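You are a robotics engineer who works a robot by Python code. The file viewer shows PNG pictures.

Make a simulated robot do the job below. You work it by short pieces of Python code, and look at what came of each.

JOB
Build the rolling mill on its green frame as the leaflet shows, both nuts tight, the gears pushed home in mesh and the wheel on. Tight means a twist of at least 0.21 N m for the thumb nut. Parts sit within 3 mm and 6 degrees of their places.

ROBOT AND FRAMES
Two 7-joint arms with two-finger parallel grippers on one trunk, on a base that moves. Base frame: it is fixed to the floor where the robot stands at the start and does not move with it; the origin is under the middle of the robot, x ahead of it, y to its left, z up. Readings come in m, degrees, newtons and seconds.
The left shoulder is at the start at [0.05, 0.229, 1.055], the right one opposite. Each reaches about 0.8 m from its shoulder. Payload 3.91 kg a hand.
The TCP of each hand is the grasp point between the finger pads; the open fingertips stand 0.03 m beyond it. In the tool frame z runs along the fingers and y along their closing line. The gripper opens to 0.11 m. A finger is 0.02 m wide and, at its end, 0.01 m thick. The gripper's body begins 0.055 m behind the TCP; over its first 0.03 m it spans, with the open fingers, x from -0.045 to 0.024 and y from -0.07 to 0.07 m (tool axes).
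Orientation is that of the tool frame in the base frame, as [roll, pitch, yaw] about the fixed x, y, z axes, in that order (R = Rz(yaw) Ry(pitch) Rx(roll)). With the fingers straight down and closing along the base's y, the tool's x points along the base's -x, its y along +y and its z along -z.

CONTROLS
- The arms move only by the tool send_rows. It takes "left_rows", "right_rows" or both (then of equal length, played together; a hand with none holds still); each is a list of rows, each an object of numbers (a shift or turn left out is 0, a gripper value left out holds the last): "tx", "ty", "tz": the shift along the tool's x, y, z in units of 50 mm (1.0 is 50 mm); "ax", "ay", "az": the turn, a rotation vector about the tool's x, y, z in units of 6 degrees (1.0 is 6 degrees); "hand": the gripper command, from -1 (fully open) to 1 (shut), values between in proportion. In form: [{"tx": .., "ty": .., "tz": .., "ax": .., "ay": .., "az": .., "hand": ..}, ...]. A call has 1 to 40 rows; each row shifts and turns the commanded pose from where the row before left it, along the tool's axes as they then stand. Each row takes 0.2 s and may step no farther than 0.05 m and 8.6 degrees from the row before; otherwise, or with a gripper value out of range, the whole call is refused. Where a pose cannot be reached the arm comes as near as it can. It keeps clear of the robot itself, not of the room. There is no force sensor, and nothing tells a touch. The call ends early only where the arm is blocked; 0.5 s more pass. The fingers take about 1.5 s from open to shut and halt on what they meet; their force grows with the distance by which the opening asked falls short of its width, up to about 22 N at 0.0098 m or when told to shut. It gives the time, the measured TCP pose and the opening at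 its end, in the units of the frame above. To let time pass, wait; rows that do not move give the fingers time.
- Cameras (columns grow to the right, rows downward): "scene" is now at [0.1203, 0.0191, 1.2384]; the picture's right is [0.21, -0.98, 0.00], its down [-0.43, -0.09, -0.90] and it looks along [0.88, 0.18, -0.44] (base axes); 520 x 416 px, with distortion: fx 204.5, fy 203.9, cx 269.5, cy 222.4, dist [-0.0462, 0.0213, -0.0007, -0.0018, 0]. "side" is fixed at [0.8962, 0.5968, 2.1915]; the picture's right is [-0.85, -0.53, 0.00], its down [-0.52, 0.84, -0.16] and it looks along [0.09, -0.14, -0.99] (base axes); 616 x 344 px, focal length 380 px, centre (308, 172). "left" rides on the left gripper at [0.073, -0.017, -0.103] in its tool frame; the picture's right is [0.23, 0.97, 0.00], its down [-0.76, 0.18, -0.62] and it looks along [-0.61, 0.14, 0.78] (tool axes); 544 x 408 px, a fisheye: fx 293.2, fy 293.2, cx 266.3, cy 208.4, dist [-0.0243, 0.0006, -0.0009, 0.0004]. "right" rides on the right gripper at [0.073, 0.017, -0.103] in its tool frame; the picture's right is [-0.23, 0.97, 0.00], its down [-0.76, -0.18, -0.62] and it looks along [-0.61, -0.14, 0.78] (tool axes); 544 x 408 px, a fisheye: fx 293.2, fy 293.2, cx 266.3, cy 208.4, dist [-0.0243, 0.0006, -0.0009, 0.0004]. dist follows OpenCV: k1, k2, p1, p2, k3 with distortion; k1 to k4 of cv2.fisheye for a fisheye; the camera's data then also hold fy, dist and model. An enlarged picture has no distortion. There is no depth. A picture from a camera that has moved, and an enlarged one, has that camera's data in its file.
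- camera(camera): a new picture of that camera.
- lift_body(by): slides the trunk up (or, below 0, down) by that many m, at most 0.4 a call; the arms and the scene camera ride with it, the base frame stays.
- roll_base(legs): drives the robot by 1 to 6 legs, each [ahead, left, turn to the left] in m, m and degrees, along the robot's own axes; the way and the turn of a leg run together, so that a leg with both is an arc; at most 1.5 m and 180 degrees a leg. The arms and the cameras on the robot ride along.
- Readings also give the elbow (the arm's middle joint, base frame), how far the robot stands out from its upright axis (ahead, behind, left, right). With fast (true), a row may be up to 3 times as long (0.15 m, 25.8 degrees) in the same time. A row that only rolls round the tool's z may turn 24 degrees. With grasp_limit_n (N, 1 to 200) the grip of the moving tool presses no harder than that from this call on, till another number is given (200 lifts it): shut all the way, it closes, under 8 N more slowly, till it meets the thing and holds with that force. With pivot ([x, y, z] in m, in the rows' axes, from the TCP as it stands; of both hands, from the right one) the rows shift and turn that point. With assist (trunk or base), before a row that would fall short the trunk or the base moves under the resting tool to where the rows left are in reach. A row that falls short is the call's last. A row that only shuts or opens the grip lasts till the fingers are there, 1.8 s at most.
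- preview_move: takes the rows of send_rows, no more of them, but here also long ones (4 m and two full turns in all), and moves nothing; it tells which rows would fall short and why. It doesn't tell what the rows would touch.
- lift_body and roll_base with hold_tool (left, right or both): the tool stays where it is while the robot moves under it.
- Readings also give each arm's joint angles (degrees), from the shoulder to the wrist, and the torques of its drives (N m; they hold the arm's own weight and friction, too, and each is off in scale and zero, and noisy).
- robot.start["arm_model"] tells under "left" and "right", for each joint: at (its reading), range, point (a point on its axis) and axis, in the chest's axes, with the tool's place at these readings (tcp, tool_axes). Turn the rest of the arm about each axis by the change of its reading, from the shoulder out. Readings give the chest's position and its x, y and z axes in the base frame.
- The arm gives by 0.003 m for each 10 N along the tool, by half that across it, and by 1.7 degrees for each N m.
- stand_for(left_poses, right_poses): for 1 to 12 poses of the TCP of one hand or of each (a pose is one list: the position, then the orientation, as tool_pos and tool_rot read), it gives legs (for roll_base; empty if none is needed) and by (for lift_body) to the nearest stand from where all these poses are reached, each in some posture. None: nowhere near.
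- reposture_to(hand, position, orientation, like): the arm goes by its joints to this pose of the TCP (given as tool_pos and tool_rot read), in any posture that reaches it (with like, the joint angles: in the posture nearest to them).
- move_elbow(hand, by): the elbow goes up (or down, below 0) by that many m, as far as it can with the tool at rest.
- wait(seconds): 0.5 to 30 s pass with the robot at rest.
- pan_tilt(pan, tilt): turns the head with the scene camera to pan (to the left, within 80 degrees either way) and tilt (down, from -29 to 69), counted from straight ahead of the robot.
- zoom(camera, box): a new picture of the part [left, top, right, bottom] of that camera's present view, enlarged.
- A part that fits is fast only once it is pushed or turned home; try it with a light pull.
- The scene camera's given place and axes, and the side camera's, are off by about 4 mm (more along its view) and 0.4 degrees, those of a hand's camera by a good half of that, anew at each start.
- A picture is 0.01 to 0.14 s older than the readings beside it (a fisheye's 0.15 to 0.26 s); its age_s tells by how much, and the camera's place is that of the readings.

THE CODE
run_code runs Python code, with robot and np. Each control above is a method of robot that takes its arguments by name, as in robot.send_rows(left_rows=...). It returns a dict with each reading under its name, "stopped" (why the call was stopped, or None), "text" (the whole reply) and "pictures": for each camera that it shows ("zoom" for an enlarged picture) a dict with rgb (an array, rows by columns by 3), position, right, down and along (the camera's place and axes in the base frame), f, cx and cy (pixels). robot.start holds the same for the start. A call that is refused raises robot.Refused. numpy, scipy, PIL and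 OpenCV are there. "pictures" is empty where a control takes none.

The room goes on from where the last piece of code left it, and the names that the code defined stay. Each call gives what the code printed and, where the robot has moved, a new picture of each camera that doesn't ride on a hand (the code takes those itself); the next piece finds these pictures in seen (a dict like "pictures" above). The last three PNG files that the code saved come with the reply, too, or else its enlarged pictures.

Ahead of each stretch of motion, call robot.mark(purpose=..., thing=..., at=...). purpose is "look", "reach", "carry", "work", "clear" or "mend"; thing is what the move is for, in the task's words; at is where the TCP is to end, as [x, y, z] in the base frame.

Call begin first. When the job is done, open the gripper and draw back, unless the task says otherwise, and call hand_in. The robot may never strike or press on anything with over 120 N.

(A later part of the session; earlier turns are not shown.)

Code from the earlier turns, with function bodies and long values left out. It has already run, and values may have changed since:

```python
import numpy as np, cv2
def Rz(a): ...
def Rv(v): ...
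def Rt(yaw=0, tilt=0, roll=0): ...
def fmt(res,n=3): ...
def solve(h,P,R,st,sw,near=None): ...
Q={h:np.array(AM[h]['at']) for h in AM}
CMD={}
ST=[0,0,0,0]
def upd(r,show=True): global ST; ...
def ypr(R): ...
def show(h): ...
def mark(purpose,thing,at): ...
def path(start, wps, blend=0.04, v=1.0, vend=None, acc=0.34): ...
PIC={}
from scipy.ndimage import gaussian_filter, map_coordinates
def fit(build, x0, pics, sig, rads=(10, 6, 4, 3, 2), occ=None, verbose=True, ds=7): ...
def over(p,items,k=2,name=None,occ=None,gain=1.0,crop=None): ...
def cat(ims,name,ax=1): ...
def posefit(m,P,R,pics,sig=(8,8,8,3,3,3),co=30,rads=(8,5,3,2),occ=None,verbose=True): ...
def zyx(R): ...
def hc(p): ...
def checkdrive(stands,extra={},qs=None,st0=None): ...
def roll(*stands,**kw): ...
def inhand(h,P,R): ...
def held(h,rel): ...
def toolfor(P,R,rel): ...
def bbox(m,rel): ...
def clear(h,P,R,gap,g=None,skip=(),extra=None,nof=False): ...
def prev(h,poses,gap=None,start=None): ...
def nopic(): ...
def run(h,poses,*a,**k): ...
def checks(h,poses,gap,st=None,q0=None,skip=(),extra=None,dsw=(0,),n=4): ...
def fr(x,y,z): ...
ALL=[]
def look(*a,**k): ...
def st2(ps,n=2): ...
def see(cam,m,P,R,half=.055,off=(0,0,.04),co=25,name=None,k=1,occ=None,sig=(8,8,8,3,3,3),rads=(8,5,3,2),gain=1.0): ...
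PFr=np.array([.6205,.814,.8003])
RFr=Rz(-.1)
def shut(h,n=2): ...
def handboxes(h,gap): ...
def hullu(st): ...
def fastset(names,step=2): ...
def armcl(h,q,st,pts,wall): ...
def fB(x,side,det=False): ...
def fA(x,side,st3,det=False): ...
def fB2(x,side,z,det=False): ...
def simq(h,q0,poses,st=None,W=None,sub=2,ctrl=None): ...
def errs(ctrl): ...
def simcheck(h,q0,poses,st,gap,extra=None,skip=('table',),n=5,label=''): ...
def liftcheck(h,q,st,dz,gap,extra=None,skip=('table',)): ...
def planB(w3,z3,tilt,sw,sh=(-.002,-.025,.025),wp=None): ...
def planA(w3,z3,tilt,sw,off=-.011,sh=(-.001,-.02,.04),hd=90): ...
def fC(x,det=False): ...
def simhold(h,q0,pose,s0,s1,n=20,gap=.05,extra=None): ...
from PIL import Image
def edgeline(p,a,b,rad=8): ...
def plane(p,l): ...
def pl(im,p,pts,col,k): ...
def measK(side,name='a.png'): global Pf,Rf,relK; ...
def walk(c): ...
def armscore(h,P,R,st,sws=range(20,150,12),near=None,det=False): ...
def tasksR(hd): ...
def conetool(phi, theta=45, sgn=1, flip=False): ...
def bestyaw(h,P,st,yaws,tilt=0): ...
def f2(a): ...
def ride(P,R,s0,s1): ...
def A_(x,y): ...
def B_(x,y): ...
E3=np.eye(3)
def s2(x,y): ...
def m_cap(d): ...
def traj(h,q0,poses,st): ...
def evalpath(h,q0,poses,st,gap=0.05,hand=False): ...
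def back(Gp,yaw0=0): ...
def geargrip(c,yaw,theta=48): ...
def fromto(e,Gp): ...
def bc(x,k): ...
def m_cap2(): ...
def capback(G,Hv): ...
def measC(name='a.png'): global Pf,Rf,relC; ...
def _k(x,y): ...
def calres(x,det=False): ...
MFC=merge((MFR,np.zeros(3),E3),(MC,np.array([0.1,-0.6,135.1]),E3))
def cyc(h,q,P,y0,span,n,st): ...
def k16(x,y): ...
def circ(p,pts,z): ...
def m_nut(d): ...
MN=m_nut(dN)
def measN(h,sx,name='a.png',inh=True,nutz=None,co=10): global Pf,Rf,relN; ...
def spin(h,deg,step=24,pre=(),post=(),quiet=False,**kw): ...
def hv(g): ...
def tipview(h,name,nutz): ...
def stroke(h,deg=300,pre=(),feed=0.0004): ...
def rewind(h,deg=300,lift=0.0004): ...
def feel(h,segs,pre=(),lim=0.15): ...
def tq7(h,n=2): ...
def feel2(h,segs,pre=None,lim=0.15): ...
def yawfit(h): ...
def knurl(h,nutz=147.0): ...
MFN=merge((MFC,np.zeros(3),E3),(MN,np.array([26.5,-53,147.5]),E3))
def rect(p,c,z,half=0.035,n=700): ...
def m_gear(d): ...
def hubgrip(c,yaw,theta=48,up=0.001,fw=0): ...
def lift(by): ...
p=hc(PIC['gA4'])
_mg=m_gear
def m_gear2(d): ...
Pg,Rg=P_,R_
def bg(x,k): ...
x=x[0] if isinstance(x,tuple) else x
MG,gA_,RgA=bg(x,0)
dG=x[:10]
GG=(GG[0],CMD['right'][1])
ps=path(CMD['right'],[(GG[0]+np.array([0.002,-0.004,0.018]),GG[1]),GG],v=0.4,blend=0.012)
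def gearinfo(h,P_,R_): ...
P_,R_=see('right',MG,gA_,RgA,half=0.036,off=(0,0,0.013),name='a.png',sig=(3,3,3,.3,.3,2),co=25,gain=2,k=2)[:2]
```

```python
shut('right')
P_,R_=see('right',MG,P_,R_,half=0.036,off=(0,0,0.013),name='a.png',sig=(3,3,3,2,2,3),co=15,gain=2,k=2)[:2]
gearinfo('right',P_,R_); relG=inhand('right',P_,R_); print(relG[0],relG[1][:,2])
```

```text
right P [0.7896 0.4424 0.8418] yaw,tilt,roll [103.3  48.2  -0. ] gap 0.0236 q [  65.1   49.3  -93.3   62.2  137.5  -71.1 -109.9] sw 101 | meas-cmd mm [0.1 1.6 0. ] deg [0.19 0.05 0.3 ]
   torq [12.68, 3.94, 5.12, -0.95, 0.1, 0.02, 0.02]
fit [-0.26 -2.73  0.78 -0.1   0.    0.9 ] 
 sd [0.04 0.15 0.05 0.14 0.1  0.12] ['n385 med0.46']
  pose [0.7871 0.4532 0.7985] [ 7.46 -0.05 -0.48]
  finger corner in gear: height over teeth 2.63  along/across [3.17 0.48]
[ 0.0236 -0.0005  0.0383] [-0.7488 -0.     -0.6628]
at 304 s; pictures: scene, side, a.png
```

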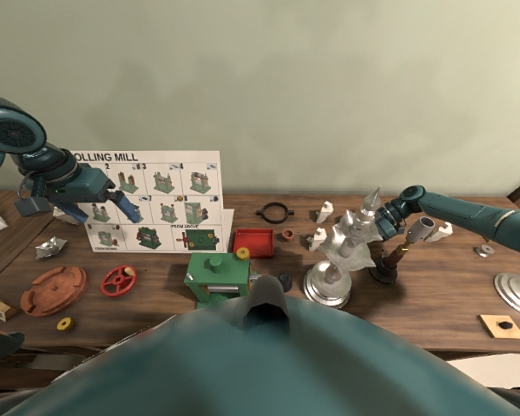

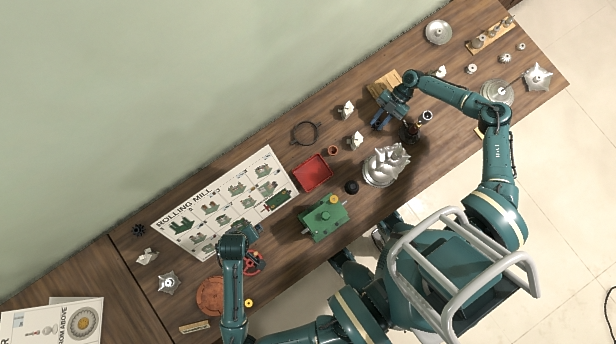

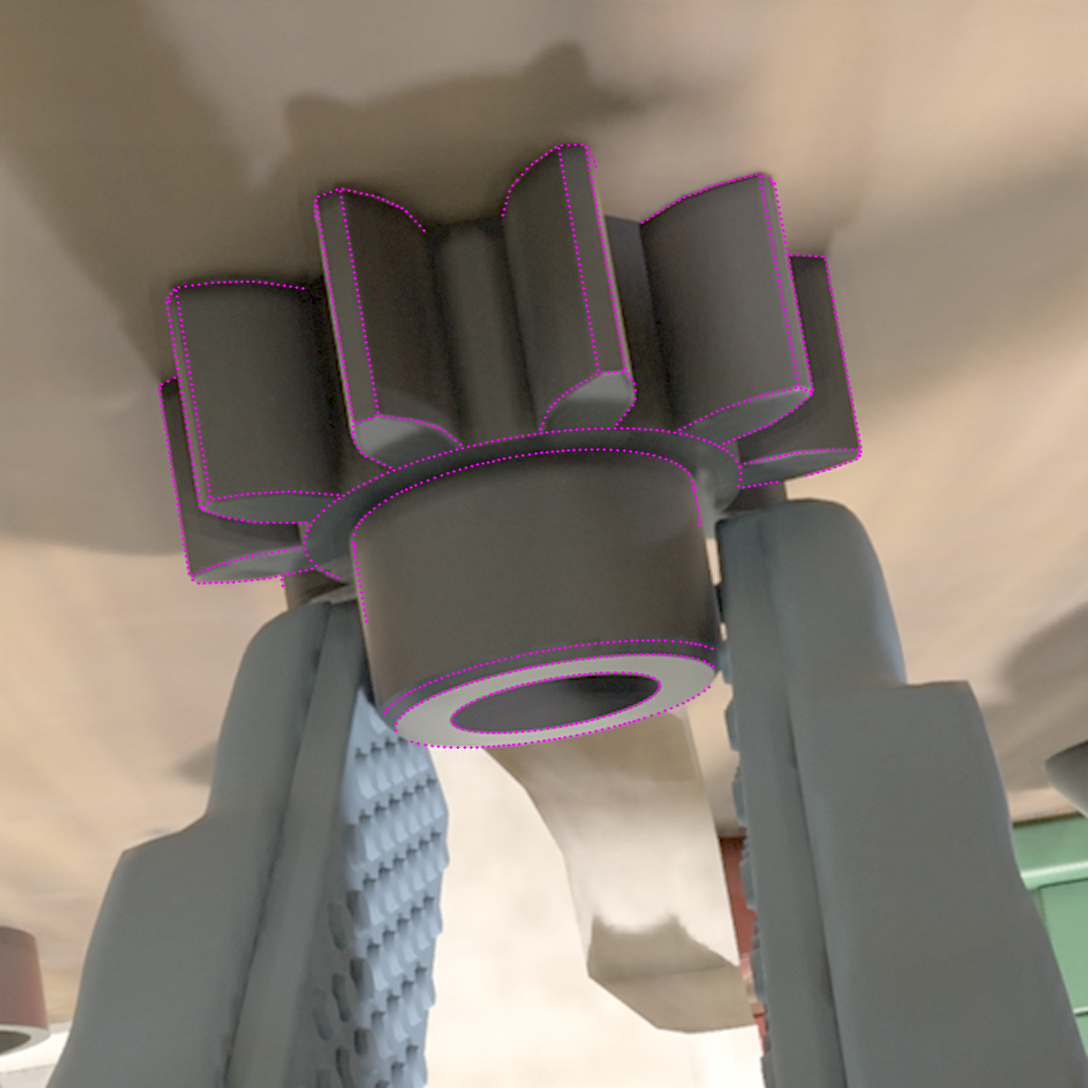

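```python
pa,pb=hc(ALL[-2]),hc(ALL[-1]); print(pa['f'],pb['f'],pa['cx'],pb['cx'],pa['cy'],pb['cy'])
def rewarp(p,q):
    n=q['rgb'].shape[0]; yy,xx=np.mgrid[0:n,0:n]
    u=(xx-q['cx'])/q['f']*p['f']+p['cx']; v=(yy-q['cy'])/q['f']*p['f']+p['cy']
    return np.stack([map_coordinates(p['rgb'][...,k].astype(float),[v,u],order=1) for k in range(3)],-1)
A=rewarp(pa,pb).mean(2); Bm=pb['rgb'].astype(float).mean(2)
im=np.stack([A,Bm,Bm],-1); Image.fromarray(np.clip(255*(im/255)**0.5,0,255).astype(np.uint8)).resize((1088,1088),Image.LANCZOS).save('a.png')
print(pa['along'],pb['along'])
```

```text
1003.6 986.3 294.4 296.9 523.3 517.3
[-0.085   0.994  -0.0693] [-0.085   0.994  -0.0693]
at 304 s; pictures: a.png
```

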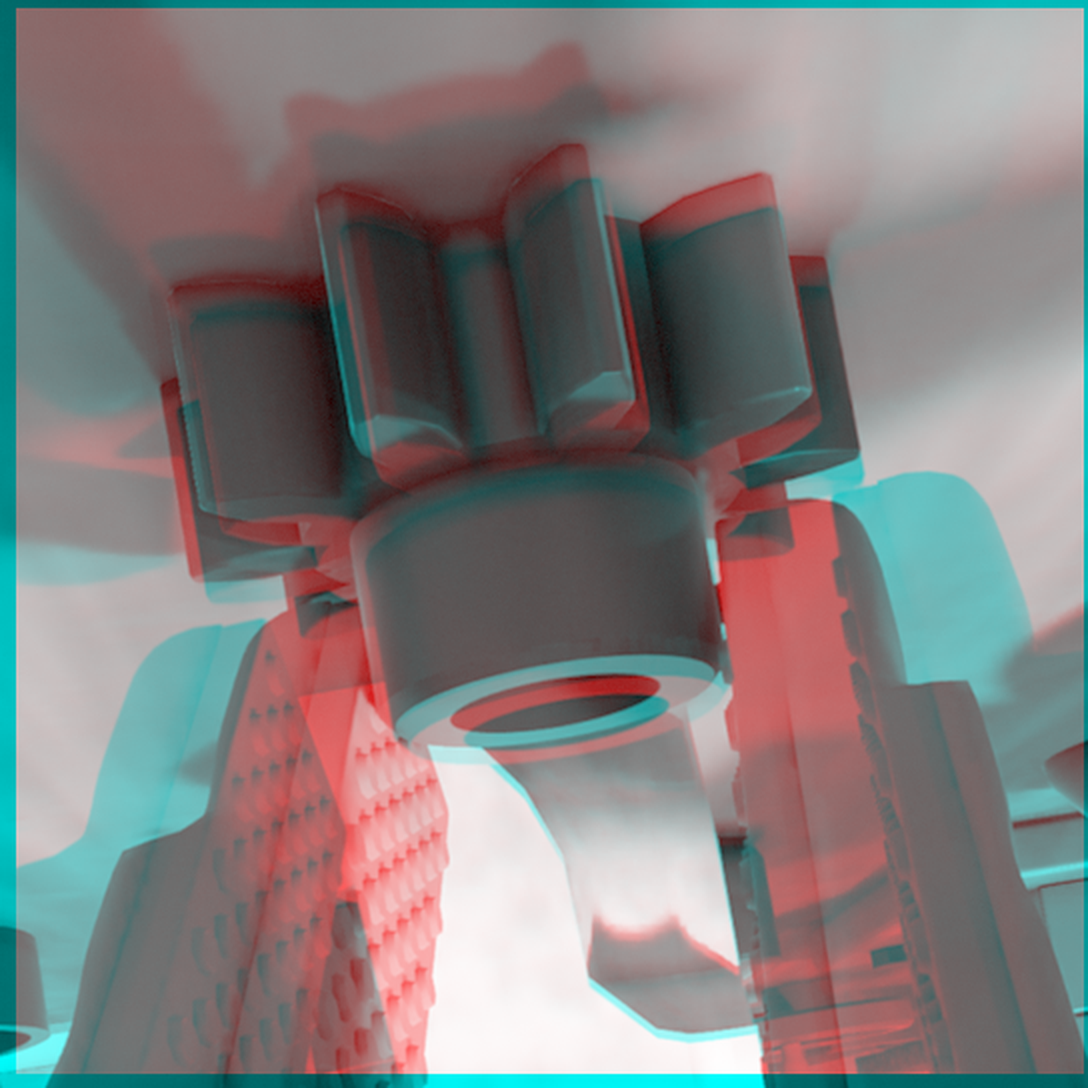

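```python
mark('carry','gear',np.array([0.60,0.72,0.875]))
run('right',st2(path(CMD['right'],[(CMD['right'][0]+np.array([0,0,0.008]),CMD['right'][1])],v=0.15)))
P_,R_=held('right',relG)
P_,R_=see('right',MG,P_,R_,half=0.036,off=(0,0,0.013),name='a.png',sig=(3,3,3,4,4,3),co=30,gain=2,k=2)[:2]
gearinfo('right',P_,R_); rel2=inhand('right',P_,R_); print(rel2[0],rel2[1][:,2])
```

```text
t 305.0 stand [0.309  0.7029 1.1999 0.5   ]
right P [0.7903 0.4393 0.8479] yaw,tilt,roll [103.   48.    0.2] gap 0.0236 q [  65.7   50.   -93.1   63.3  137.   -71.3 -108.9] sw 101 | meas-cmd mm [ 0.8 -1.4 -1.9] deg [-0.03  0.13  0.15]
   torq [15.15, 3.54, 7.22, 0.43, 1.25, -0.26, -0.02]
fit [-0.1   0.03  0.12  0.    0.05  0.09] 
 sd [0.04 0.14 0.05 0.14 0.1  0.12] ['n391 med0.38']
  pose [0.7871 0.4532 0.8065] [ 7.55 -0.   -0.47]
  finger corner in gear: height over teeth 2.67  along/across [3.15 0.51]
[ 0.0236 -0.0005  0.0384] [-0.7486 -0.0008 -0.663 ]
at 305 s; pictures: scene, side, a.png
```

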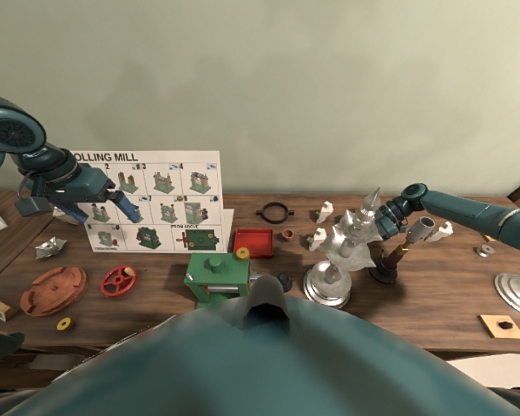

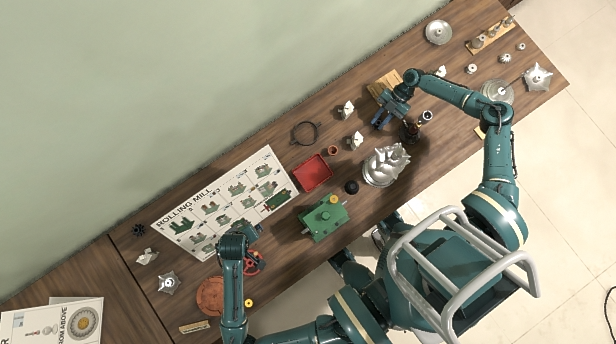

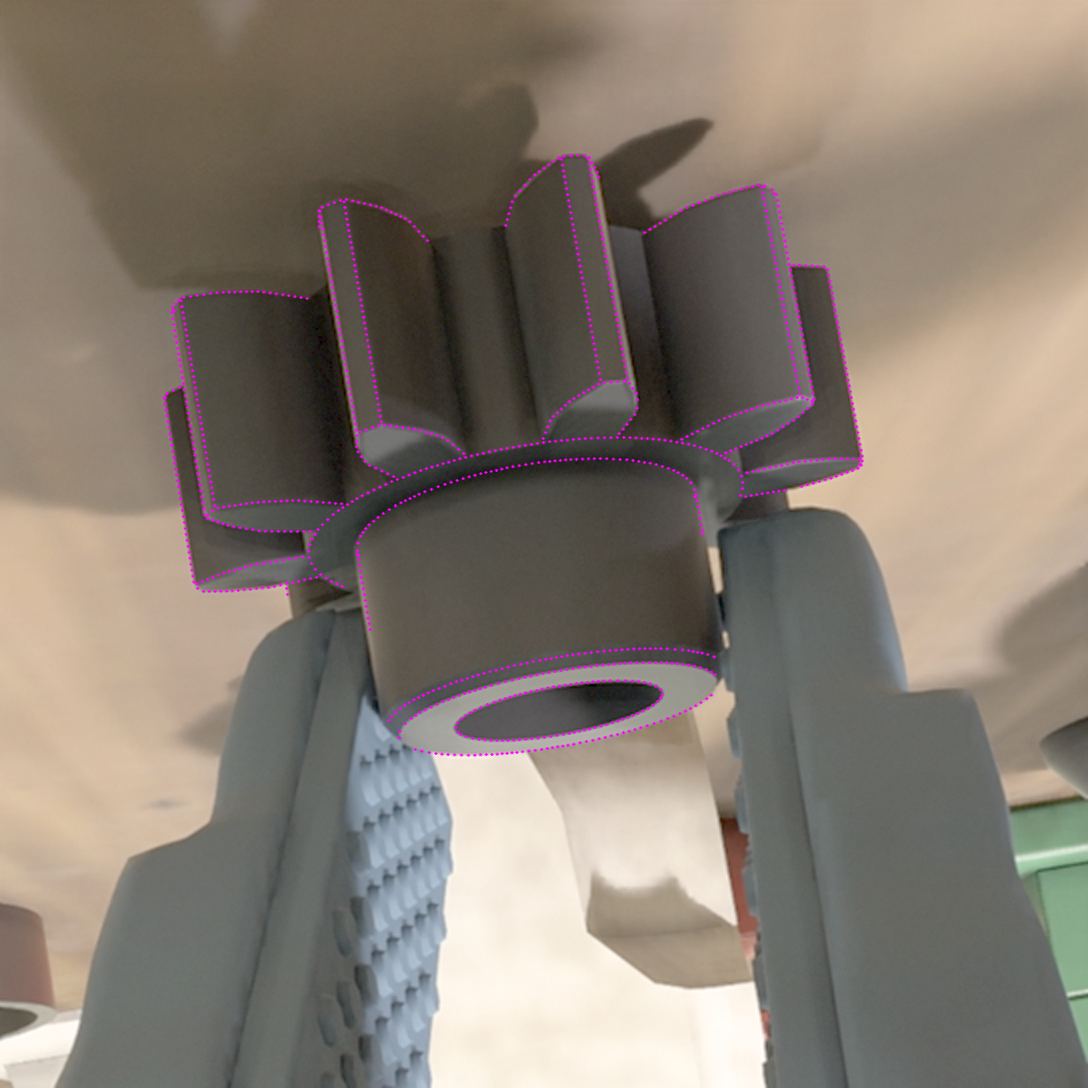

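```python
relG=rel2
def gearpose(y,z,ph):
    # gear frame: z axis toward -w (hub outward), a tooth at angle ph (ccw from top seen from the hub side)
    zg=np.array([0,-1.,0]); xg=np.array([-np.sin(np.radians(ph)),0,np.cos(np.radians(ph))])
    return np.array([0,y,z])*1e-3,np.stack([xg,np.cross(zg,xg),zg],1)
def geartool(y,z,ph,rel,Pf_=None,Rf_=None):
    Pf_=PFr if Pf_ is None else Pf_; Rf_=RFr if Rf_ is None else Rf_
    p_,r_=gearpose(y,z,ph); return toolfor(Pf_+Rf_@p_,Rf_@r_,rel)
def phi(T_): d=-T_[1][:,2]; return round(np.degrees(np.arctan2(-d[0],d[2])),1)
for k_ in range(10): 
    T_=geartool(-69.7,60,36*k_,relG)
    if 15<phi(T_)<100: print(k_,phi(T_),T_[0].round(4),ypr(T_[1]))
K0=[k_ for k_ in range(10) if 45<phi(geartool(-69.7,60,36*k_,relG))<80][0]
TL=geartool(-97,60,36*K0,relG); TU=geartool(-97,100,36*K0,relG)
exG=bbox(MG,relG)
print(fmt(clear('right',*TL,0.024,None,extra=exG),8)); print(fmt(clear('right',*geartool(-69.7,60,36*K0,relG),0.032,None),8))
TALL=fastset(['lamp','torch','rod','leaflet','frame','cap'],3)
for w in (0.98,1.02,1.06,1.10):
  for z in (1.283,1.2):
    st=[0.311,w,z,0.5]
    s='w%.2f z%.2f'%(w,z)
    s+=' nutB '+f2(armscore('left',np.array([0.533,1.198,0.833]),Rt(0,0),st))+' stud '+f2(armscore('left',fr(-26.5,53,182),Rt(0,0),st))
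    s+=' gB15 '+f2(armscore('left',np.array([0.97,1.38,0.84]),Rt(0,15),st))+' gB25 '+f2(armscore('left',np.array([0.965,1.38,0.84]),Rt(0,25),st))
    s+=' down '+f2(armscore('left',np.array([0.70,0.99,0.84]),Rt(0,20),st))
    s+=' | R lower '+f2(armscore('right',*TL,st,sws=range(0,130,10)))+' upper '+f2(armscore('right',*TU,st,sws=range(0,130,10)))+' repick '+f2(armscore('right',*hubgrip(np.array([0.70,0.99,0.799]),0),st))
    print(s)
```

```text
3 23.5 [0.6156 0.7012 0.8725] [-70.65 -37.45  30.08]
4 59.5 [0.6093 0.7012 0.8674] [-52.75 -19.66  66.14]
5 95.4 [0.6072 0.7012 0.8596] [-48.7    3.64  94.06]
part/rollsin 4, part/bell 11, mot/lamp 23, part/frame 26, part/table 29, part/bushes 30, part/blockR 39, part/cap 53
f-/rollsin 5, f+/bushes 18, f+/frame 23, f-/table 31, f-/bell 32, f+/blockR 39, mot/lamp 44, f+u/cap 52
w0.98 z1.28 nutB  44/20 stud  43/68 gB15 -99/None gB25 -99/None down  50/20 | R lower  50/30 upper  28/60 repick  36/20
w0.98 z1.20 nutB   3/32 stud  40/80 gB15 -99/None gB25  50/20 down  50/56 | R lower  50/30 upper  28/60 repick  26/20
w1.02 z1.28 nutB  46/32 stud  21/68 gB15 -99/None gB25  50/20 down  50/20 | R lower  50/20 upper  28/20 repick  42/20
w1.02 z1.20 nutB   6/44 stud  19/80 gB15  50/20 gB25  50/20 down  50/56 | R lower  50/40 upper  28/60 repick  33/20
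w1.06 z1.28 nutB  50/44 stud  -1/68 gB15 -99/None gB25  50/20 down  50/32 | R lower  50/30 upper  28/30 repick  50/20
w1.06 z1.20 nutB  13/44 stud  -3/80 gB15  50/20 gB25  50/20 down  50/56 | R lower  50/40 upper  28/30 repick  40/20
w1.10 z1.28 nutB  50/44 stud -25/68 gB15 -99/None gB25  50/20 down  42/56 | R lower  50/30 upper  28/50 repick  50/20
w1.10 z1.20 nutB  23/56 stud -26/80 gB15  50/20 gB25  50/20 down  46/68 | R lower  50/40 upper  28/50 repick  42/20
at 305 s; pictures: none, as the robot has not moved
```

```python
PsL=fr(-26.5,53,184)
for hd,w in ((0.5,0.96),(0.5,0.99),(-8,0.98),(-8,1.01),(-15,1.0),(-15,1.04)):
    u=0.464-hullu([0,0,1.2,hd]); st=[u,w,1.283,hd]; s2_=[u,w,1.2,hd]
    print('== hd',hd,'w',w,'u %.3f'%u,'nutB',f2(armscore('left',np.array([0.533,1.198,0.833]),Rt(0,0),st)),'gB15',f2(armscore('left',np.array([0.97,1.38,0.84]),Rt(0,15),s2_)),'gB25',f2(armscore('left',np.array([0.965,1.38,0.84]),Rt(0,25),s2_)),
      'R',f2(armscore('right',*TL,st,sws=range(0,130,10))),f2(armscore('right',*TL,s2_,sws=range(0,130,10))),'repick',f2(armscore('right',*hubgrip(np.array([0.70,0.99,0.799]),0),s2_)))
    q=solve('left',PsL,Rt(0,0),st,70,near=Q['left']); y0=150-q[6]
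    q=solve('left',PsL,Rt(y0,0),st,70,near=np.r_[q[:6],150]); print(round(y0),np.round(q)); cyc('left',q,PsL,y0,300,2,st)
```

```text
== hd 0.5 w 0.96 u 0.310 nutB  44/20 gB15 -99/None gB25  50/20 R  50/30  50/30 repick  24/20
48 [ 65.  -2. -90. 102.  66. -96. 150.]
    m18 c106 e0 sw98 [  86.   -5. -107.  102.   83.  -74. -144.] | m16 c106 e0 sw66 [ 62.  -2. -88. 102.  63. -99. 149.]
    m18 c106 e0 sw97 [  86.   -5. -107.  102.   82.  -75. -144.] | m15 c106 e0 sw64 [  61.   -2.  -87.  102.   62. -100.  148.]
== hd 0.5 w 0.99 u 0.310 nutB  44/32 gB15  16/20 gB25  50/20 R  50/20  50/40 repick  28/20
48 [ 65.  -7. -90.  96.  66. -95. 150.]
    m13 c106 e0 sw95 [  84.  -10. -105.   96.   83.  -77. -145.] | m13 c106 e0 sw61 [  59.   -7.  -85.   96.   60. -101.  147.]
    m13 c106 e0 sw93 [  83.   -9. -104.   96.   82.  -78. -145.] | m12 c106 e0 sw58 [  57.   -7.  -84.   96.   58. -102.  146.]
== hd -8 w 0.98 u 0.286 nutB  41/20 gB15  39/32 gB25  50/20 R  50/10  50/40 repick  39/20
46 [ 65.   4. -87. 101.  66. -96. 150.]
    m21 c106 e0 sw98 [  87.    1. -107.  101.   83.  -74. -144.] | m20 c106 e0 sw71 [ 66.   4. -88. 101.  67. -94. 151.]
    m22 c106 e0 sw98 [  87.    1. -107.  101.   83.  -74. -144.] | m21 c106 e0 sw72 [ 67.   4. -89. 101.  68. -94. 151.]
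== hd -8 w 1.01 u 0.286 nutB  42/20 gB15  50/20 gB25  50/20 R  50/10  50/40 repick  37/20
47 [ 66.  -1. -88.  95.  66. -95. 150.]
    m19 c106 e0 sw96 [  85.   -3. -105.   95.   83.  -76. -145.] | m18 c106 e0 sw67 [ 64.  -2. -86.  95.  64. -97. 149.]
    m19 c106 e0 sw95 [  84.   -3. -105.   95.   83.  -76. -145.] | m17 c106 e0 sw66 [ 63.  -2. -85.  95.  64. -97. 149.]
== hd -15 w 1.0 u 0.265 nutB  39/20 gB15  50/20 gB25  50/20 R  50/0  50/40 repick  43/20
45 [ 65.   9. -85. 101.  66. -96. 150.]
    m21 c106 e0 sw97 [  86.    7. -106.  101.   83.  -75. -144.] | m20 c106 e0 sw71 [ 66.   9. -86. 101.  67. -94. 150.]
    m22 c106 e0 sw97 [  86.    7. -106.  101.   83.  -75. -144.] | m21 c106 e0 sw72 [ 67.   9. -87. 101.  68. -94. 151.]
== hd -15 w 1.04 u 0.265 nutB  41/20 gB15  50/20 gB25  50/20 R  50/0  50/40 repick  46/32
47 [ 66.   1. -85.  92.  66. -94. 150.]
    m22 c106 e0 sw95 [  84.    0. -104.   92.   83.  -77. -145.] | m21 c106 e0 sw70 [ 67.   2. -86.  92.  67. -94. 150.]
    m23 c106 e0 sw95 [  84.    0. -104.   92.   84.  -76. -145.] | m21 c106 e0 sw71 [ 67.   2. -86.  92.  67. -93. 150.]
at 305 s; pictures: none, as the robot has not moved
```

```python
Sc=[0.284,1.01,1.283,-8]
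liftcheck('right',Q['right'],ST,0.083,0.024,extra=exG)
Su=[ST[0],ST[1],1.283,ST[3]]; s0=(CMD['right'][0]+np.array([0,0,0.083]),CMD['right'][1])
for W_ in [(np.array([0.86,0.52,1.13]),Rt(95,48)),(np.array([0.86,0.56,1.15]),Rt(85,48)),(np.array([0.85,0.55,1.12]),Rt(90,48))]:
    ps=path(s0,[(s0[0]+np.array([0.02,0.01,0.08]),s0[1]),W_],blend=0.06)
    q=checks('right',ps,0.024,st=Su,extra=exG,skip=('table',),n=5)
    checkdrive([Sc],extra={'right':exG},qs={'right':q,'left':Q['left']},st0=Su)
    e=ride(*W_,Su,Sc); print(e[0],ypr(e[1]))
print([round(hullu(list(np.array(Su)*(1-s)+np.array(Sc)*s)),3) for s in np.linspace(0,1,6)])
```

```text
lift: body/torchknob 18, cam/board 25, fore/torch 32, part/stone2 53, part/stone1 59
  rows 8 sw [101 100  98  95  93  92  91  91  91] margin 27 err 0.0000 qend [ 87  46 -91  71 136 -73 -78]
   dsw 0 body@0/torch 46, part@0/stone2 59, part@0/stone1 63, part@0/torchknob 75, part@2/lamp 88
  drive: r:part/leaflet 44, r:elbow/lamp 61, r:part/strut 94, r:box/wall 112
[0.8019 0.7476 1.13  ] [86.5 48.   0. ]
  rows 9 sw [101 100  98  95  94  92  92  92  92  92] margin 27 err 0.0000 qend [ 91  47 -92  81 132 -60 -62]
   dsw 0 body@0/torch 46, part@0/stone2 59, part@0/stone1 63, part@0/torchknob 74, part@2/lamp 87
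  drive: r:part/leaflet 53, r:elbow/lamp 73, r:part/strut 99, r:body/wall 122
[0.8078 0.7872 1.15  ] [76.5 48.   0. ]
  rows 8 sw [101  99  97  95  93  92  92  92  92] margin 27 err 0.0000 qend [ 87  47 -92  79 133 -63 -70]
   dsw 0 body@0/torch 46, part@0/stone2 59, part@0/stone1 63, part@0/torchknob 75, part@2/lamp 88
  drive: r:part/leaflet 44, r:fore/lamp 60, r:part/strut 73, r:body/wall 130
[0.7965 0.7788 1.12  ] [81.5 48.   0. ]
[np.float64(0.463), np.float64(0.46), np.float64(0.461), np.float64(0.462), np.float64(0.462), np.float64(0.462)]
at 305 s; pictures: none, as the robot has not moved
```

```python
lift(0.082)
W_=(np.array([0.85,0.55,1.16]),Rt(88,48))
s0=CMD['right']; ps=path(s0,[(s0[0]+np.array([0.02,0.01,0.08]),s0[1]),W_],blend=0.06,v=0.8)
run('right',st2(ps))
P_,R_=held('right',relG)
P_,R_=see('right',MG,P_,R_,half=0.036,off=(0,0,0.013),name='a.png',sig=(3,3,3,4,4,3),co=15,gain=2)[:2]
gearinfo('right',P_,R_); rel2=inhand('right',P_,R_); print(rel2[0],rel2[1][:,2])
checkdrive([Sc],extra={'right':exG})
```

```text
t 306.6 stand [0.3093 0.7045 1.2783 0.5   ]
t 309.0 stand [0.3098 0.7022 1.2812 0.5   ]
right P [0.851  0.5502 1.1576] yaw,tilt,roll [88.2 48.   0.3] gap 0.0236 q [ 91.4  47.8 -91.7  80.8 133.6 -64.4 -65.1] sw 91 | meas-cmd mm [ 1.   0.2 -2.4] deg [0.01 0.2  0.42]
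   torq [16.83, 0.19, 9.2, -0.82, 1.24, 0.29, -0.03]
fit [-0.03  0.05 -0.16 -0.12  0.02 -0.12] 
 sd [0.05 0.14 0.05 0.14 0.1  0.12] ['n341 med0.31']
  pose [0.8509 0.5627 1.1167] [-7.57 -0.   -0.6 ]
  finger corner in gear: height over teeth 2.70  along/across [3.06 0.5 ]
[ 0.0236 -0.0005  0.0384] [-0.7501 -0.001  -0.6614]
  drive: r:part/leaflet 66, r:elbow/lamp 76, r:part/strut 108, r:body/wall 129
at 309 s; pictures: scene, side, a.png
```

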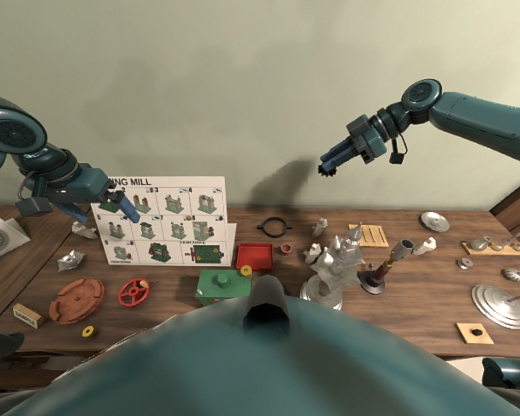

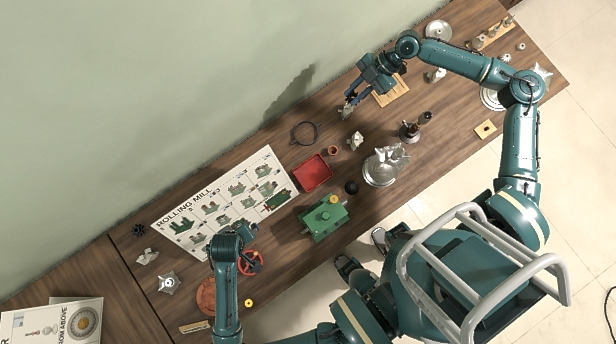

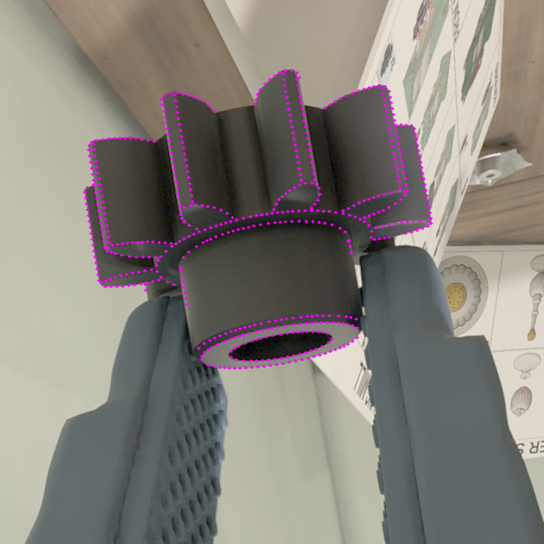

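```python
relG=rel2
mark('reach','thumb nut',np.array([0.533,1.198,0.833]))
roll((0.284,1.01,-8))
show('right');show('left')
P_,R_=held('right',relG)
P_,R_=see('right',MG,P_,R_,half=0.036,off=(0,0,0.013),name='b.png',sig=(3,3,3,4,4,3),co=15,gain=2)[:2]
gearinfo('right',P_,R_); rel2=inhand('right',P_,R_); print(rel2[0],rel2[1][:,2])
r=robot.camera(camera='left'); Image.fromarray(r['pictures']['left']['rgb']).resize((1088,816),Image.LANCZOS).save('c.png')
PIC['gB0']=look('left',np.array([0.975,1.38,0.812]),0.04); PIC['st4a']=look('left',np.array([0.89,1.39,0.83]),0.07); nopic()
cat([PIC['gB0']['rgb'],PIC['st4a']['rgb']],'a.png')
```

```text
t 312.3 stand [ 0.2804  1.0016  1.2815 -7.5   ]
right P [0.7962 0.7743 1.1572] yaw,tilt,roll [80.1 48.1  0.3] gap 0.0236 q [ 91.4  47.8 -91.7  80.8 133.6 -64.4 -65.1] sw 91 | meas-cmd mm [0. 0. 0.] deg [0.13 0.18 0.48]
   torq [16.32, -0.32, 9.31, -0.85, 1.28, 0.31, -0.04]
left P [0.7256 1.3026 1.1148] yaw,tilt,roll [-8.2  5.2 -0.2] gap 0.1099 q [  44.3   69.   -31.7  115.5   79.2 -105.    35.8] sw 70 | meas-cmd mm [0. 0. 0.] deg [-0.11 -0.08  0.46]
   torq [9.46, 5.68, 5.34, 0.75, -0.11, -0.01, 0.05]
fit [-0.17 -0.03  0.07  0.02  0.07  0.06] 
 sd [0.06 0.13 0.05 0.14 0.1  0.12] ['n335 med0.25']
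  pose [0.7989 0.7867 1.114 ] [-15.67   0.07  -0.6 ]
  finger corner in gear: height over teeth 2.65  along/across [3.14 0.5 ]
[ 0.0236 -0.0005  0.0384] [-0.75   -0.0023 -0.6615]
at 312 s; pictures: scene, side, c.png, z.png, a.png
```

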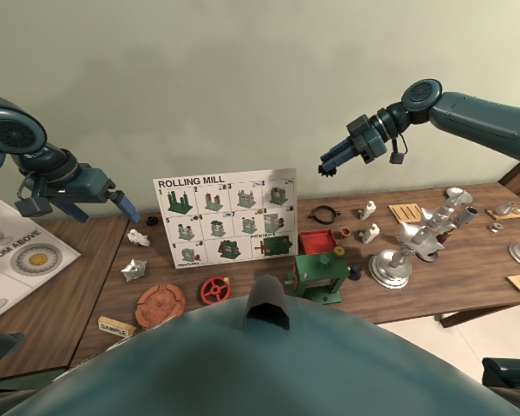

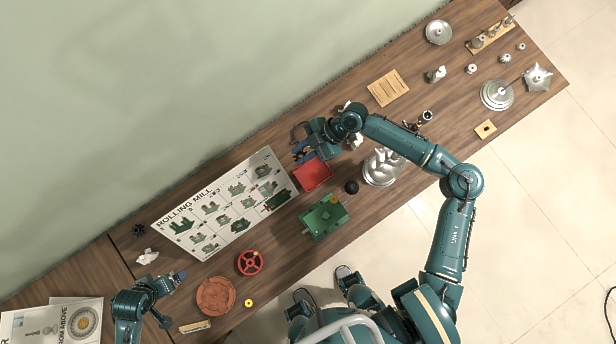

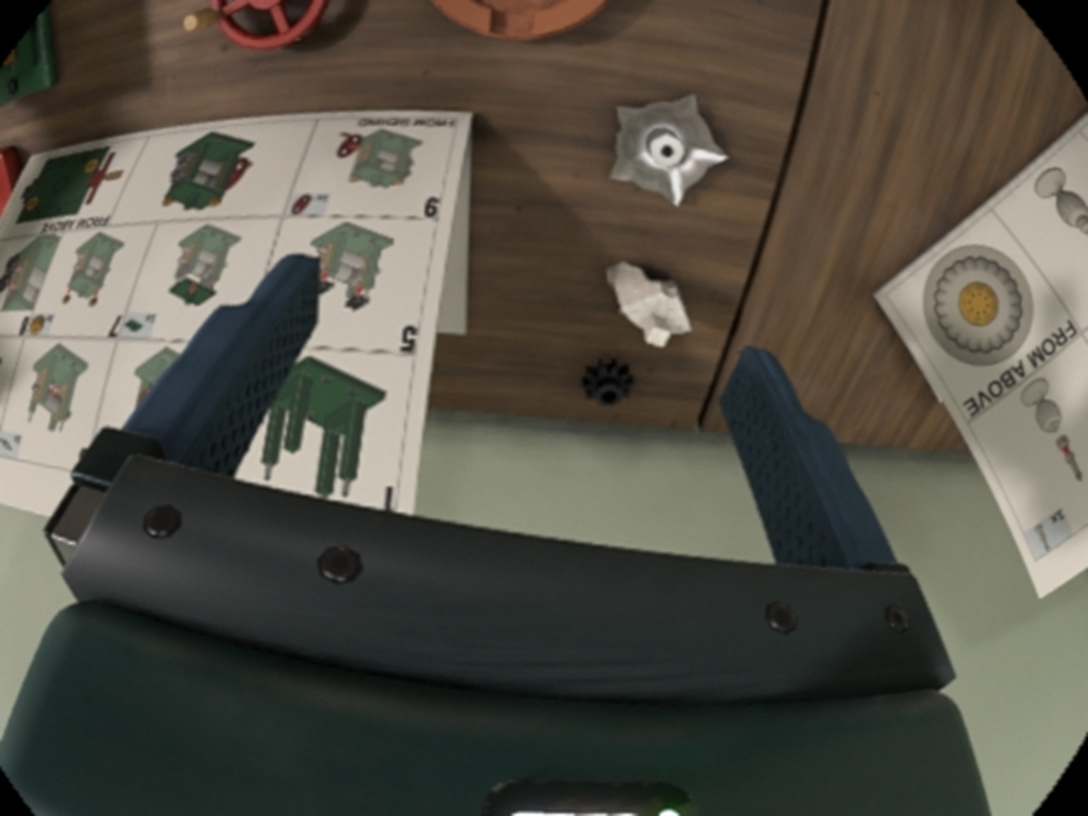

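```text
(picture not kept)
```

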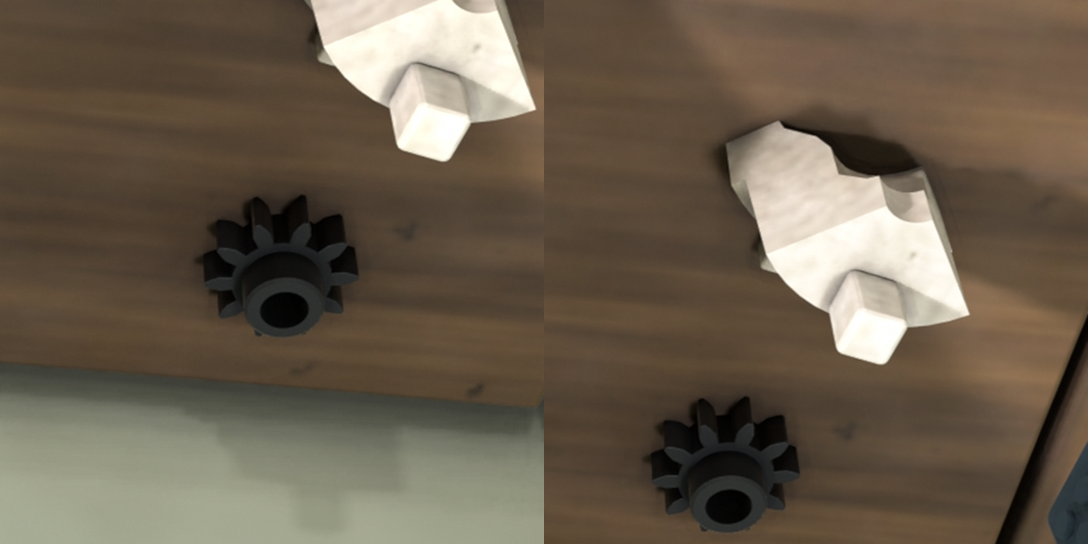

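```python
nB=np.array([0.533,1.198,0.799])
for yw in (30,60,90):
    GN=(nB+np.array([0,0,0.0335]),Rt(yw,0)); HN=(GN[0]+np.array([0,0,0.06]),GN[1])
    psB=path(CMD['left'],[(HN[0]+np.array([0.03,0.015,0.07]),Rt(yw*0.8,1)),HN],blend=0.07)
    q=checks('left',psB,0.05,skip=('table',),n=5)
    q=checks('left',path(HN,[GN]),0.044,q0=q,skip=('table',),n=5)
    SL=(fr(-26.5,53,163.8+33.3+24),Rt(47,0))
    q=checks('left',path(GN,[(GN[0]+np.array([0.01,-0.03,0.13]),GN[1]),(SL[0]+np.array([-0.01,0.07,0.02]),SL[1]),SL],blend=0.07),0.027,q0=q,skip=('table',),n=5)
```

```text
rows 10 sw [71 74 77 80 81 80 78 76 75 75 75] margin 3 err 0.0000 qend [ 11  62 -57 136  40 -85 104]
   dsw 0 f+@9/terra 52, f+@8/sample 112, f-@0/leaflet 156, f-@0/strut 177, flange@9/table 184
  rows 4 sw [75 74 74 74 74] margin 9 err 0.0000 qend [  8  58 -60 126  33 -77 101]
   dsw 0 f+u@3/terra 36, body@3/sample 99, flange@3/table 124, mot@3/leaflet 184
  rows 13 sw [74 70 57 57 57 60 64 64] margin 2 err 0.0000 qend [  64   -1  -80   98   66 -103  148]
   dsw 0 f-@12/cap 24, f-@12/frame 29, f+u@0/terra 38, f-@12/blockL 57, f-@12/rollsin 71
  rows 12 sw [71 75 80 80 77 74 74] margin 3 err 0.0000 qend [ 10  61 -55 136  40 -85 133]
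   dsw 0 f-@11/terra 50, f+@9/sample 123, f-@0/leaflet 156, f-@0/strut 177, flange@11/table 184
  rows 4 sw [74 74 73 73 73] margin 9 err 0.0000 qend [  7  57 -59 126  33 -78 130]
   dsw 0 f-u@3/terra 34, mot@3/sample 105, flange@3/table 124, f-u@3/leaflet 177
  rows 13 sw [73 69 57 57 58 62 66 66] margin 1 err 0.0000 qend [  66   -1  -81   98   67 -102  149]
   dsw 0 f-@12/cap 24, f-@12/frame 29, f-u@0/terra 37, f-@12/blockL 57, f-@12/rollsin 71
  rows 16 sw [70 74 78 80 80 79 76 73 72] margin 3 err 0.0000 qend [  7  60 -52 136  39 -86 162]
   dsw 0 f-@15/terra 40, f-@15/sample 136, f-@0/leaflet 155, f-@1/strut 176, flange@15/table 184
  rows 4 sw [71 70 70 69 69] margin 9 err 0.0000 qend [  1  55 -52 126  32 -80 157]
   dsw 0 f-u@3/terra 18, mot@3/sample 111, flange@3/table 124, f-u@3/leaflet 178
  rows 13 sw [68 63 50 58 59 63 67 67] margin 3 err 0.0000 qend [  66   -1  -82   98   67 -101  149]
   dsw 0 f-@12/cap 24, f-u@0/terra 26, f-@12/frame 29, f-@12/blockL 57, f-@12/rollsin 71
at 312 s; pictures: none, as the robot has not moved
```

```python
GN=(nB+np.array([0,0,0.0335]),Rt(25,0)); HN=(GN[0]+np.array([0.004,0,0.042]),GN[1])
psB=path(CMD['left'],[(np.array([0.60,1.22,0.93]),Rt(18,1)),HN],blend=0.06)
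q=checks('left',psB,0.06,skip=('table',),n=5)
q=checks('left',path(HN,[GN]),0.044,q0=q,skip=('table',),n=5)
def toStudL(G,SL): return [(G[0]+np.array([0.006,-0.012,0.045]),G[1]),(np.array([0.56,1.06,0.93]),Rt(32,0)),(SL[0]+np.array([-0.005,0.075,0.01]),Rt(44,0)),SL]
q=checks('left',path(GN,toStudL(GN,SL),blend=0.06),0.027,q0=q,skip=('table',),n=5)
print(prev('left',psB+path(HN,[GN])+path(GN,toStudL(GN,SL),blend=0.06)))
```

```text
rows 10 sw [71 73 77 79 80 79 78 76 75 74 74] margin 11 err 0.0000 qend [ 10  60 -57 133  38 -83  97]
   dsw 0 f+@8/terra 33, f+@7/sample 98, f-@0/leaflet 155, flange@9/table 166, f+@5/star 169
  rows 4 sw [74 74 74 74 74] margin 12 err 0.0000 qend [  7  57 -59 126  33 -78  95]
   dsw 0 f+u@3/terra 33, body@3/sample 98, flange@3/table 124, mot@3/leaflet 184
  rows 12 sw [73 63 46 51 58 61 63] margin 2 err 0.0000 qend [  64   -1  -79   98   65 -104  148]
   dsw 0 f-@11/cap 24, f-@10/frame 28, f+u@0/terra 35, f-@11/blockL 57, f-@11/rollsin 71
every row is in reach
at 312 s; pictures: scene, side
```

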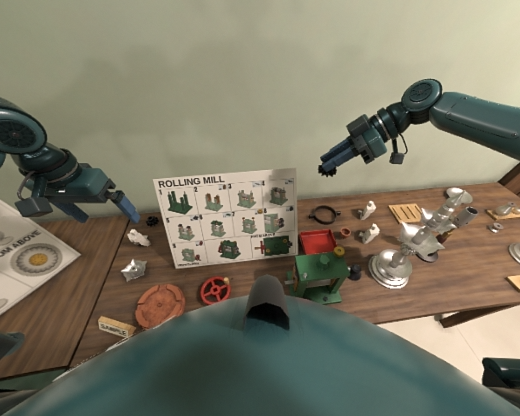

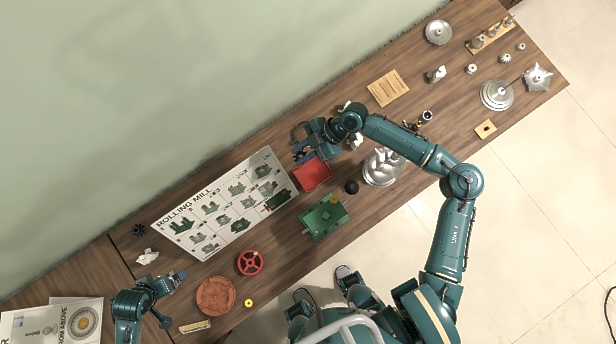

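```python
run('left',st2(psB),gap=0.046)
pn=hc(look('left',nB+np.array([0,0,0.012]),0.03)); nopic()
P_,R_=posefit(MN,nB,E3,[pn],sig=(5,5,3,.05,.05,.01),co=70,rads=(10,6,4,3,2))[:2]; print(P_)
over(pn,[(MN,P_,R_)],k=1,name='a.png')
qs=simq('left',solve('left',*GN,ST,74,near=Q['left']),path(GN,toStudL(GN,SL),blend=0.06),st=ST); print(np.round(qs))
```

```text
t 314.8 stand [ 0.2815  1.0024  1.2812 -7.5   ]
left P [0.5381 1.1964 0.8734] yaw,tilt,roll [25.3  0.1 -0.1] gap 0.0456 q [  5.9  58.4 -52.3 132.6  36.9 -84.5  95.4] sw 71 | meas-cmd mm [ 1.1 -1.6 -1.1] deg [-0.05 -0.13  0.3 ]
   torq [4.67, 4.67, 2.77, 3.81, 0.1, -0.04, 0.03]
fit [ 0.12  0.12 -0.5  -0.    0.   -0.  ] 
 sd [0.1  0.09 0.26 0.05 0.05 0.01] ['n123 med0.17']
[0.5334 1.2    0.7996]
[[   9.   58.  -60.  127.   34.  -79.   96.]
 [  10.   58.  -59.  131.   36.  -83.   97.]
 [  14.   52.  -58.  133.   37.  -91.  101.]
 [  19.   43.  -59.  132.   38. -100.  106.]
 [  23.   34.  -61.  130.   39. -107.  111.]
 [  29.   26.  -62.  127.   41. -113.  118.]
 [  42.   22.  -70.  124.   51. -111.  131.]
 [  53.   16.  -74.  119.   60. -109.  141.]
 [  58.    9.  -74.  112.   63. -110.  145.]
 [  61.    3.  -76.  105.   63. -108.  147.]
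 [  63.   -1.  -78.  100.   64. -105.  148.]
 [  64.   -2.  -79.   98.   65. -104.  148.]]
at 315 s; pictures: scene, side, z.png, a.png
```

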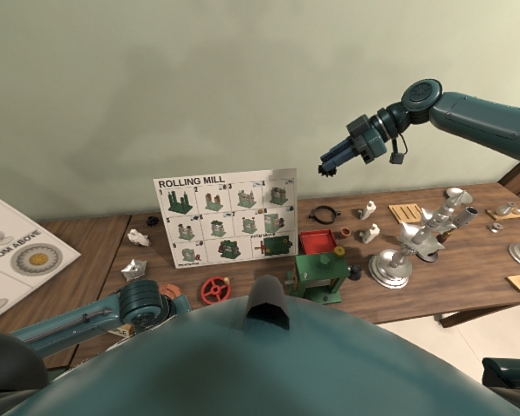

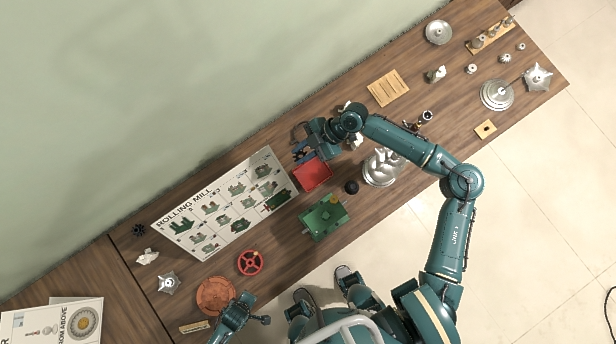

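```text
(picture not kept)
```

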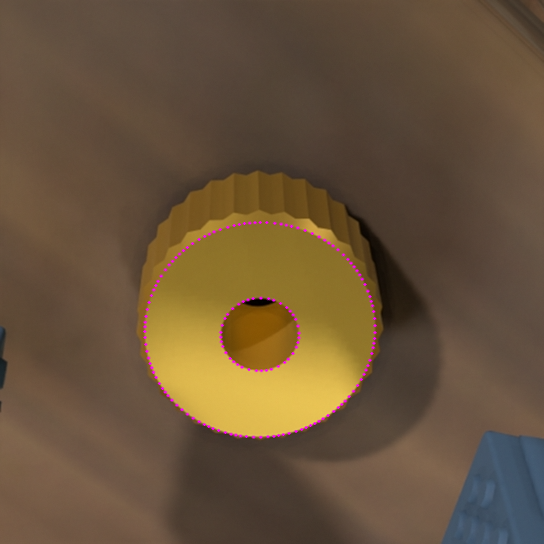

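```python
nB=P_.copy(); GN=(nB+np.array([0,0,0.0335]),Rt(25,0))
run('left',st2(path(CMD['left'],[(GN[0]+np.array([0,0,0.022]),GN[1]),GN],v=0.45,blend=0.012)))
pn=hc(look('left',nB+np.array([0,0,0.012]),0.026)); nopic()
P_,R_=posefit(MN,nB,E3,[pn],sig=(3,3,3,.05,.05,.01),co=40,rads=(10,6,4,3,2))[:2]; d_=inhand('left',P_,R_)[0]; print(P_,d_)
if abs(d_[0])>0.0008 or abs(d_[2]-0.0335)>0.002:
    run('left',[(CMD['left'][0]+CMD['left'][1]@(d_-np.array([0,0,0.0335])),CMD['left'][1])],gap=0.038,quiet=True)
shut('left')
pn=hc(look('left',nB+np.array([0,0,0.012]),0.026)); nopic()
P_,R_=posefit(MN,P_,E3,[pn],sig=(3,3,3,.05,.05,.01),co=40,rads=(10,6,4,3,2))[:2]; relN=inhand('left',P_,R_); print(P_,relN[0])
over(pn,[(MN,P_,R_)],k=1,name='a.png');
```

```text
t 316.1 stand [ 0.2815  1.0023  1.2812 -7.5   ]
left P [0.5335 1.2    0.8318] yaw,tilt,roll [25.3 -0.  -0.1] gap 0.0456 q [  3.3  56.  -54.4 125.8  32.5 -78.8  93.5] sw 71 | meas-cmd mm [ 0.1 -0.1 -1.3] deg [-0.09 -0.04  0.3 ]
   torq [3.21, 4.83, 2.72, 4.24, -0.07, 0.12, 0.05]
fit [-0.29 -0.15  0.59 -0.    0.   -0.  ] 
 sd [0.08 0.07 0.16 0.05 0.05 0.01] ['n140 med0.22']
[0.5339 1.1995 0.8005] [-0.0002 -0.0008  0.0326]
left P [0.5335 1.2001 0.8315] yaw,tilt,roll [25.3 -0.  -0.1] gap 0.0273 q [  3.3  56.  -54.4 125.8  32.5 -78.8  93.4] sw 71 | meas-cmd mm [ 0.1  0.1 -1.6] deg [-0.09 -0.04  0.3 ]
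   torq [3.76, 4.64, 2.85, 4.46, 0.02, 0.04, -0.01]
fit [ 0.02  0.   -0.03 -0.    0.   -0.  ] 
 sd [0.09 0.08 0.17 0.05 0.05 0.01] ['n138 med0.25']
[0.5334 1.2005 0.8006] [-0.0002  0.0004  0.0325]
at 317 s; pictures: scene, side, z.png, a.png
```

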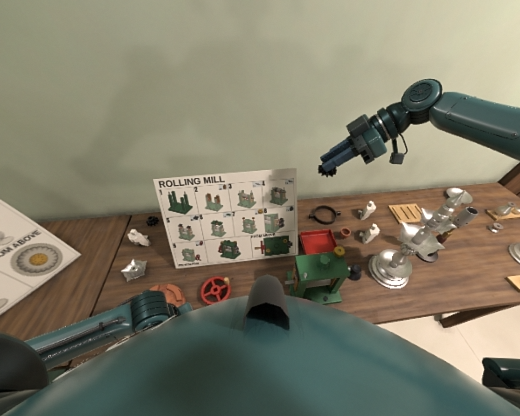

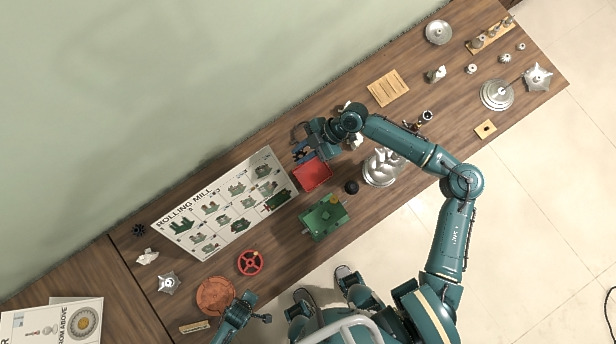

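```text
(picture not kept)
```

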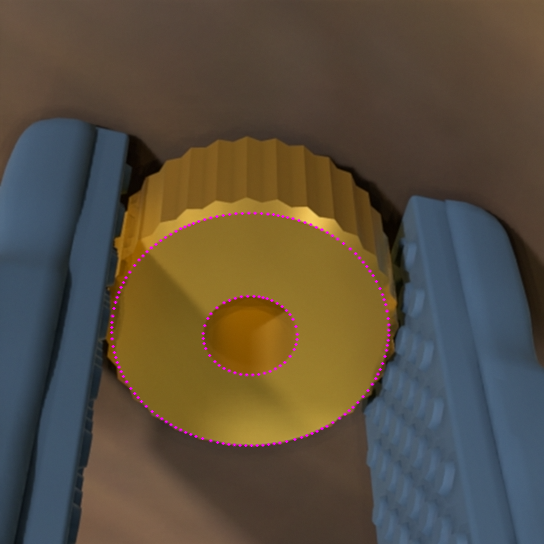

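```python
def lean(R,dirdeg,ang):
    f=np.array([np.cos(np.radians(dirdeg)),np.sin(np.radians(dirdeg)),0]); return Rv(np.cross([0,0,-1.],f)*np.radians(ang))@R
GN=CMD['left']
SL=(fr(-26.5,53,163.8+32.5+16)+np.array([0.001,0.001,0]),Rt(46,0))
ps=path(GN,[(GN[0]+np.array([0.012,-0.01,0.045]),lean(GN[1],-15,3)),(np.array([0.60,1.07,0.935]),lean(Rt(32,0),-35,12)),(SL[0]+np.array([0.0,0.07,0.012]),lean(Rt(43,0),-50,6)),SL],blend=0.06)
q=checks('left',ps,0.027,skip=('table',),n=5)
msg=prev('left',ps); print(msg); assert 'every row' in msg
mark('carry','thumb nut',fr(-26.5,53,185))
run('left',st2(ps))
SX=-1; MFC0=MFC; MFC=MFN
Pf,Rf=PFr+np.array([0.001,0.001,-0.0005]),Rz(-0.5)
measN('left',-1,co=25);
```

```text
rows 12 sw [71 63 47 38 47 50 52] margin 1 err 0.0000 qend [  55   -3  -73   98   56 -110  143]
   dsw 0 f-@11/cap 20, f-@10/frame 20, f+@1/terra 32, f-@11/blockL 49, f-@11/rollsin 62
every row is in reach
t 320.2 stand [ 0.2814  1.0023  1.2812 -7.5   ]
left P [0.5995 0.8693 1.0104] yaw,tilt,roll [46.5 -0.  -0.1] gap 0.0273 q [  60.1   -1.4  -77.2   97.    60.8 -105.3  145. ] sw 59 | meas-cmd mm [ 4.4  1.2 -2.2] deg [-0.07 -0.07  0.5 ]
   torq [11.57, -3.21, 5.6, 2.66, -0.1, 0.11, -0.08]
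fit [-1.34 -0.3   4.33 -0.13  0.2  -0.4 ] 
 sd [0.07 0.09 0.11 0.04 0.03 0.04] ['n449 med0.35', 'n285 med0.26']
frame [0.6174 0.8138 0.8024] [-0.9   0.2  -0.14]  nut-stud [  2.57   0.93 177.55]  tcp-stud [  2.59   0.42 210.26] tool tilt [0.2  0.14] in hand [-0.22  0.39 32.71]
at 320 s; pictures: scene, side, z.png, a.png
```

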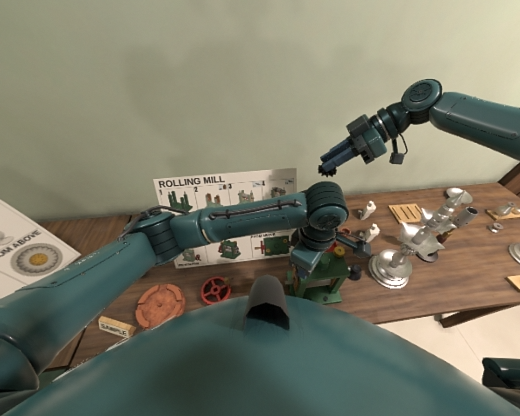

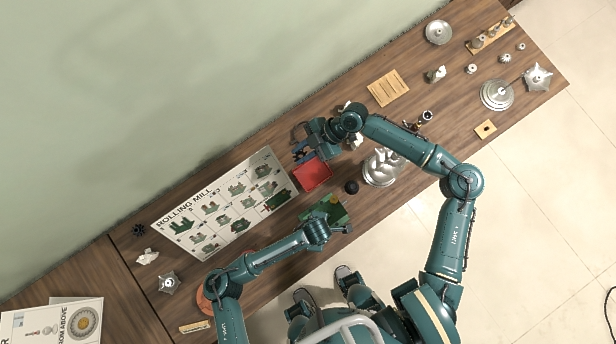

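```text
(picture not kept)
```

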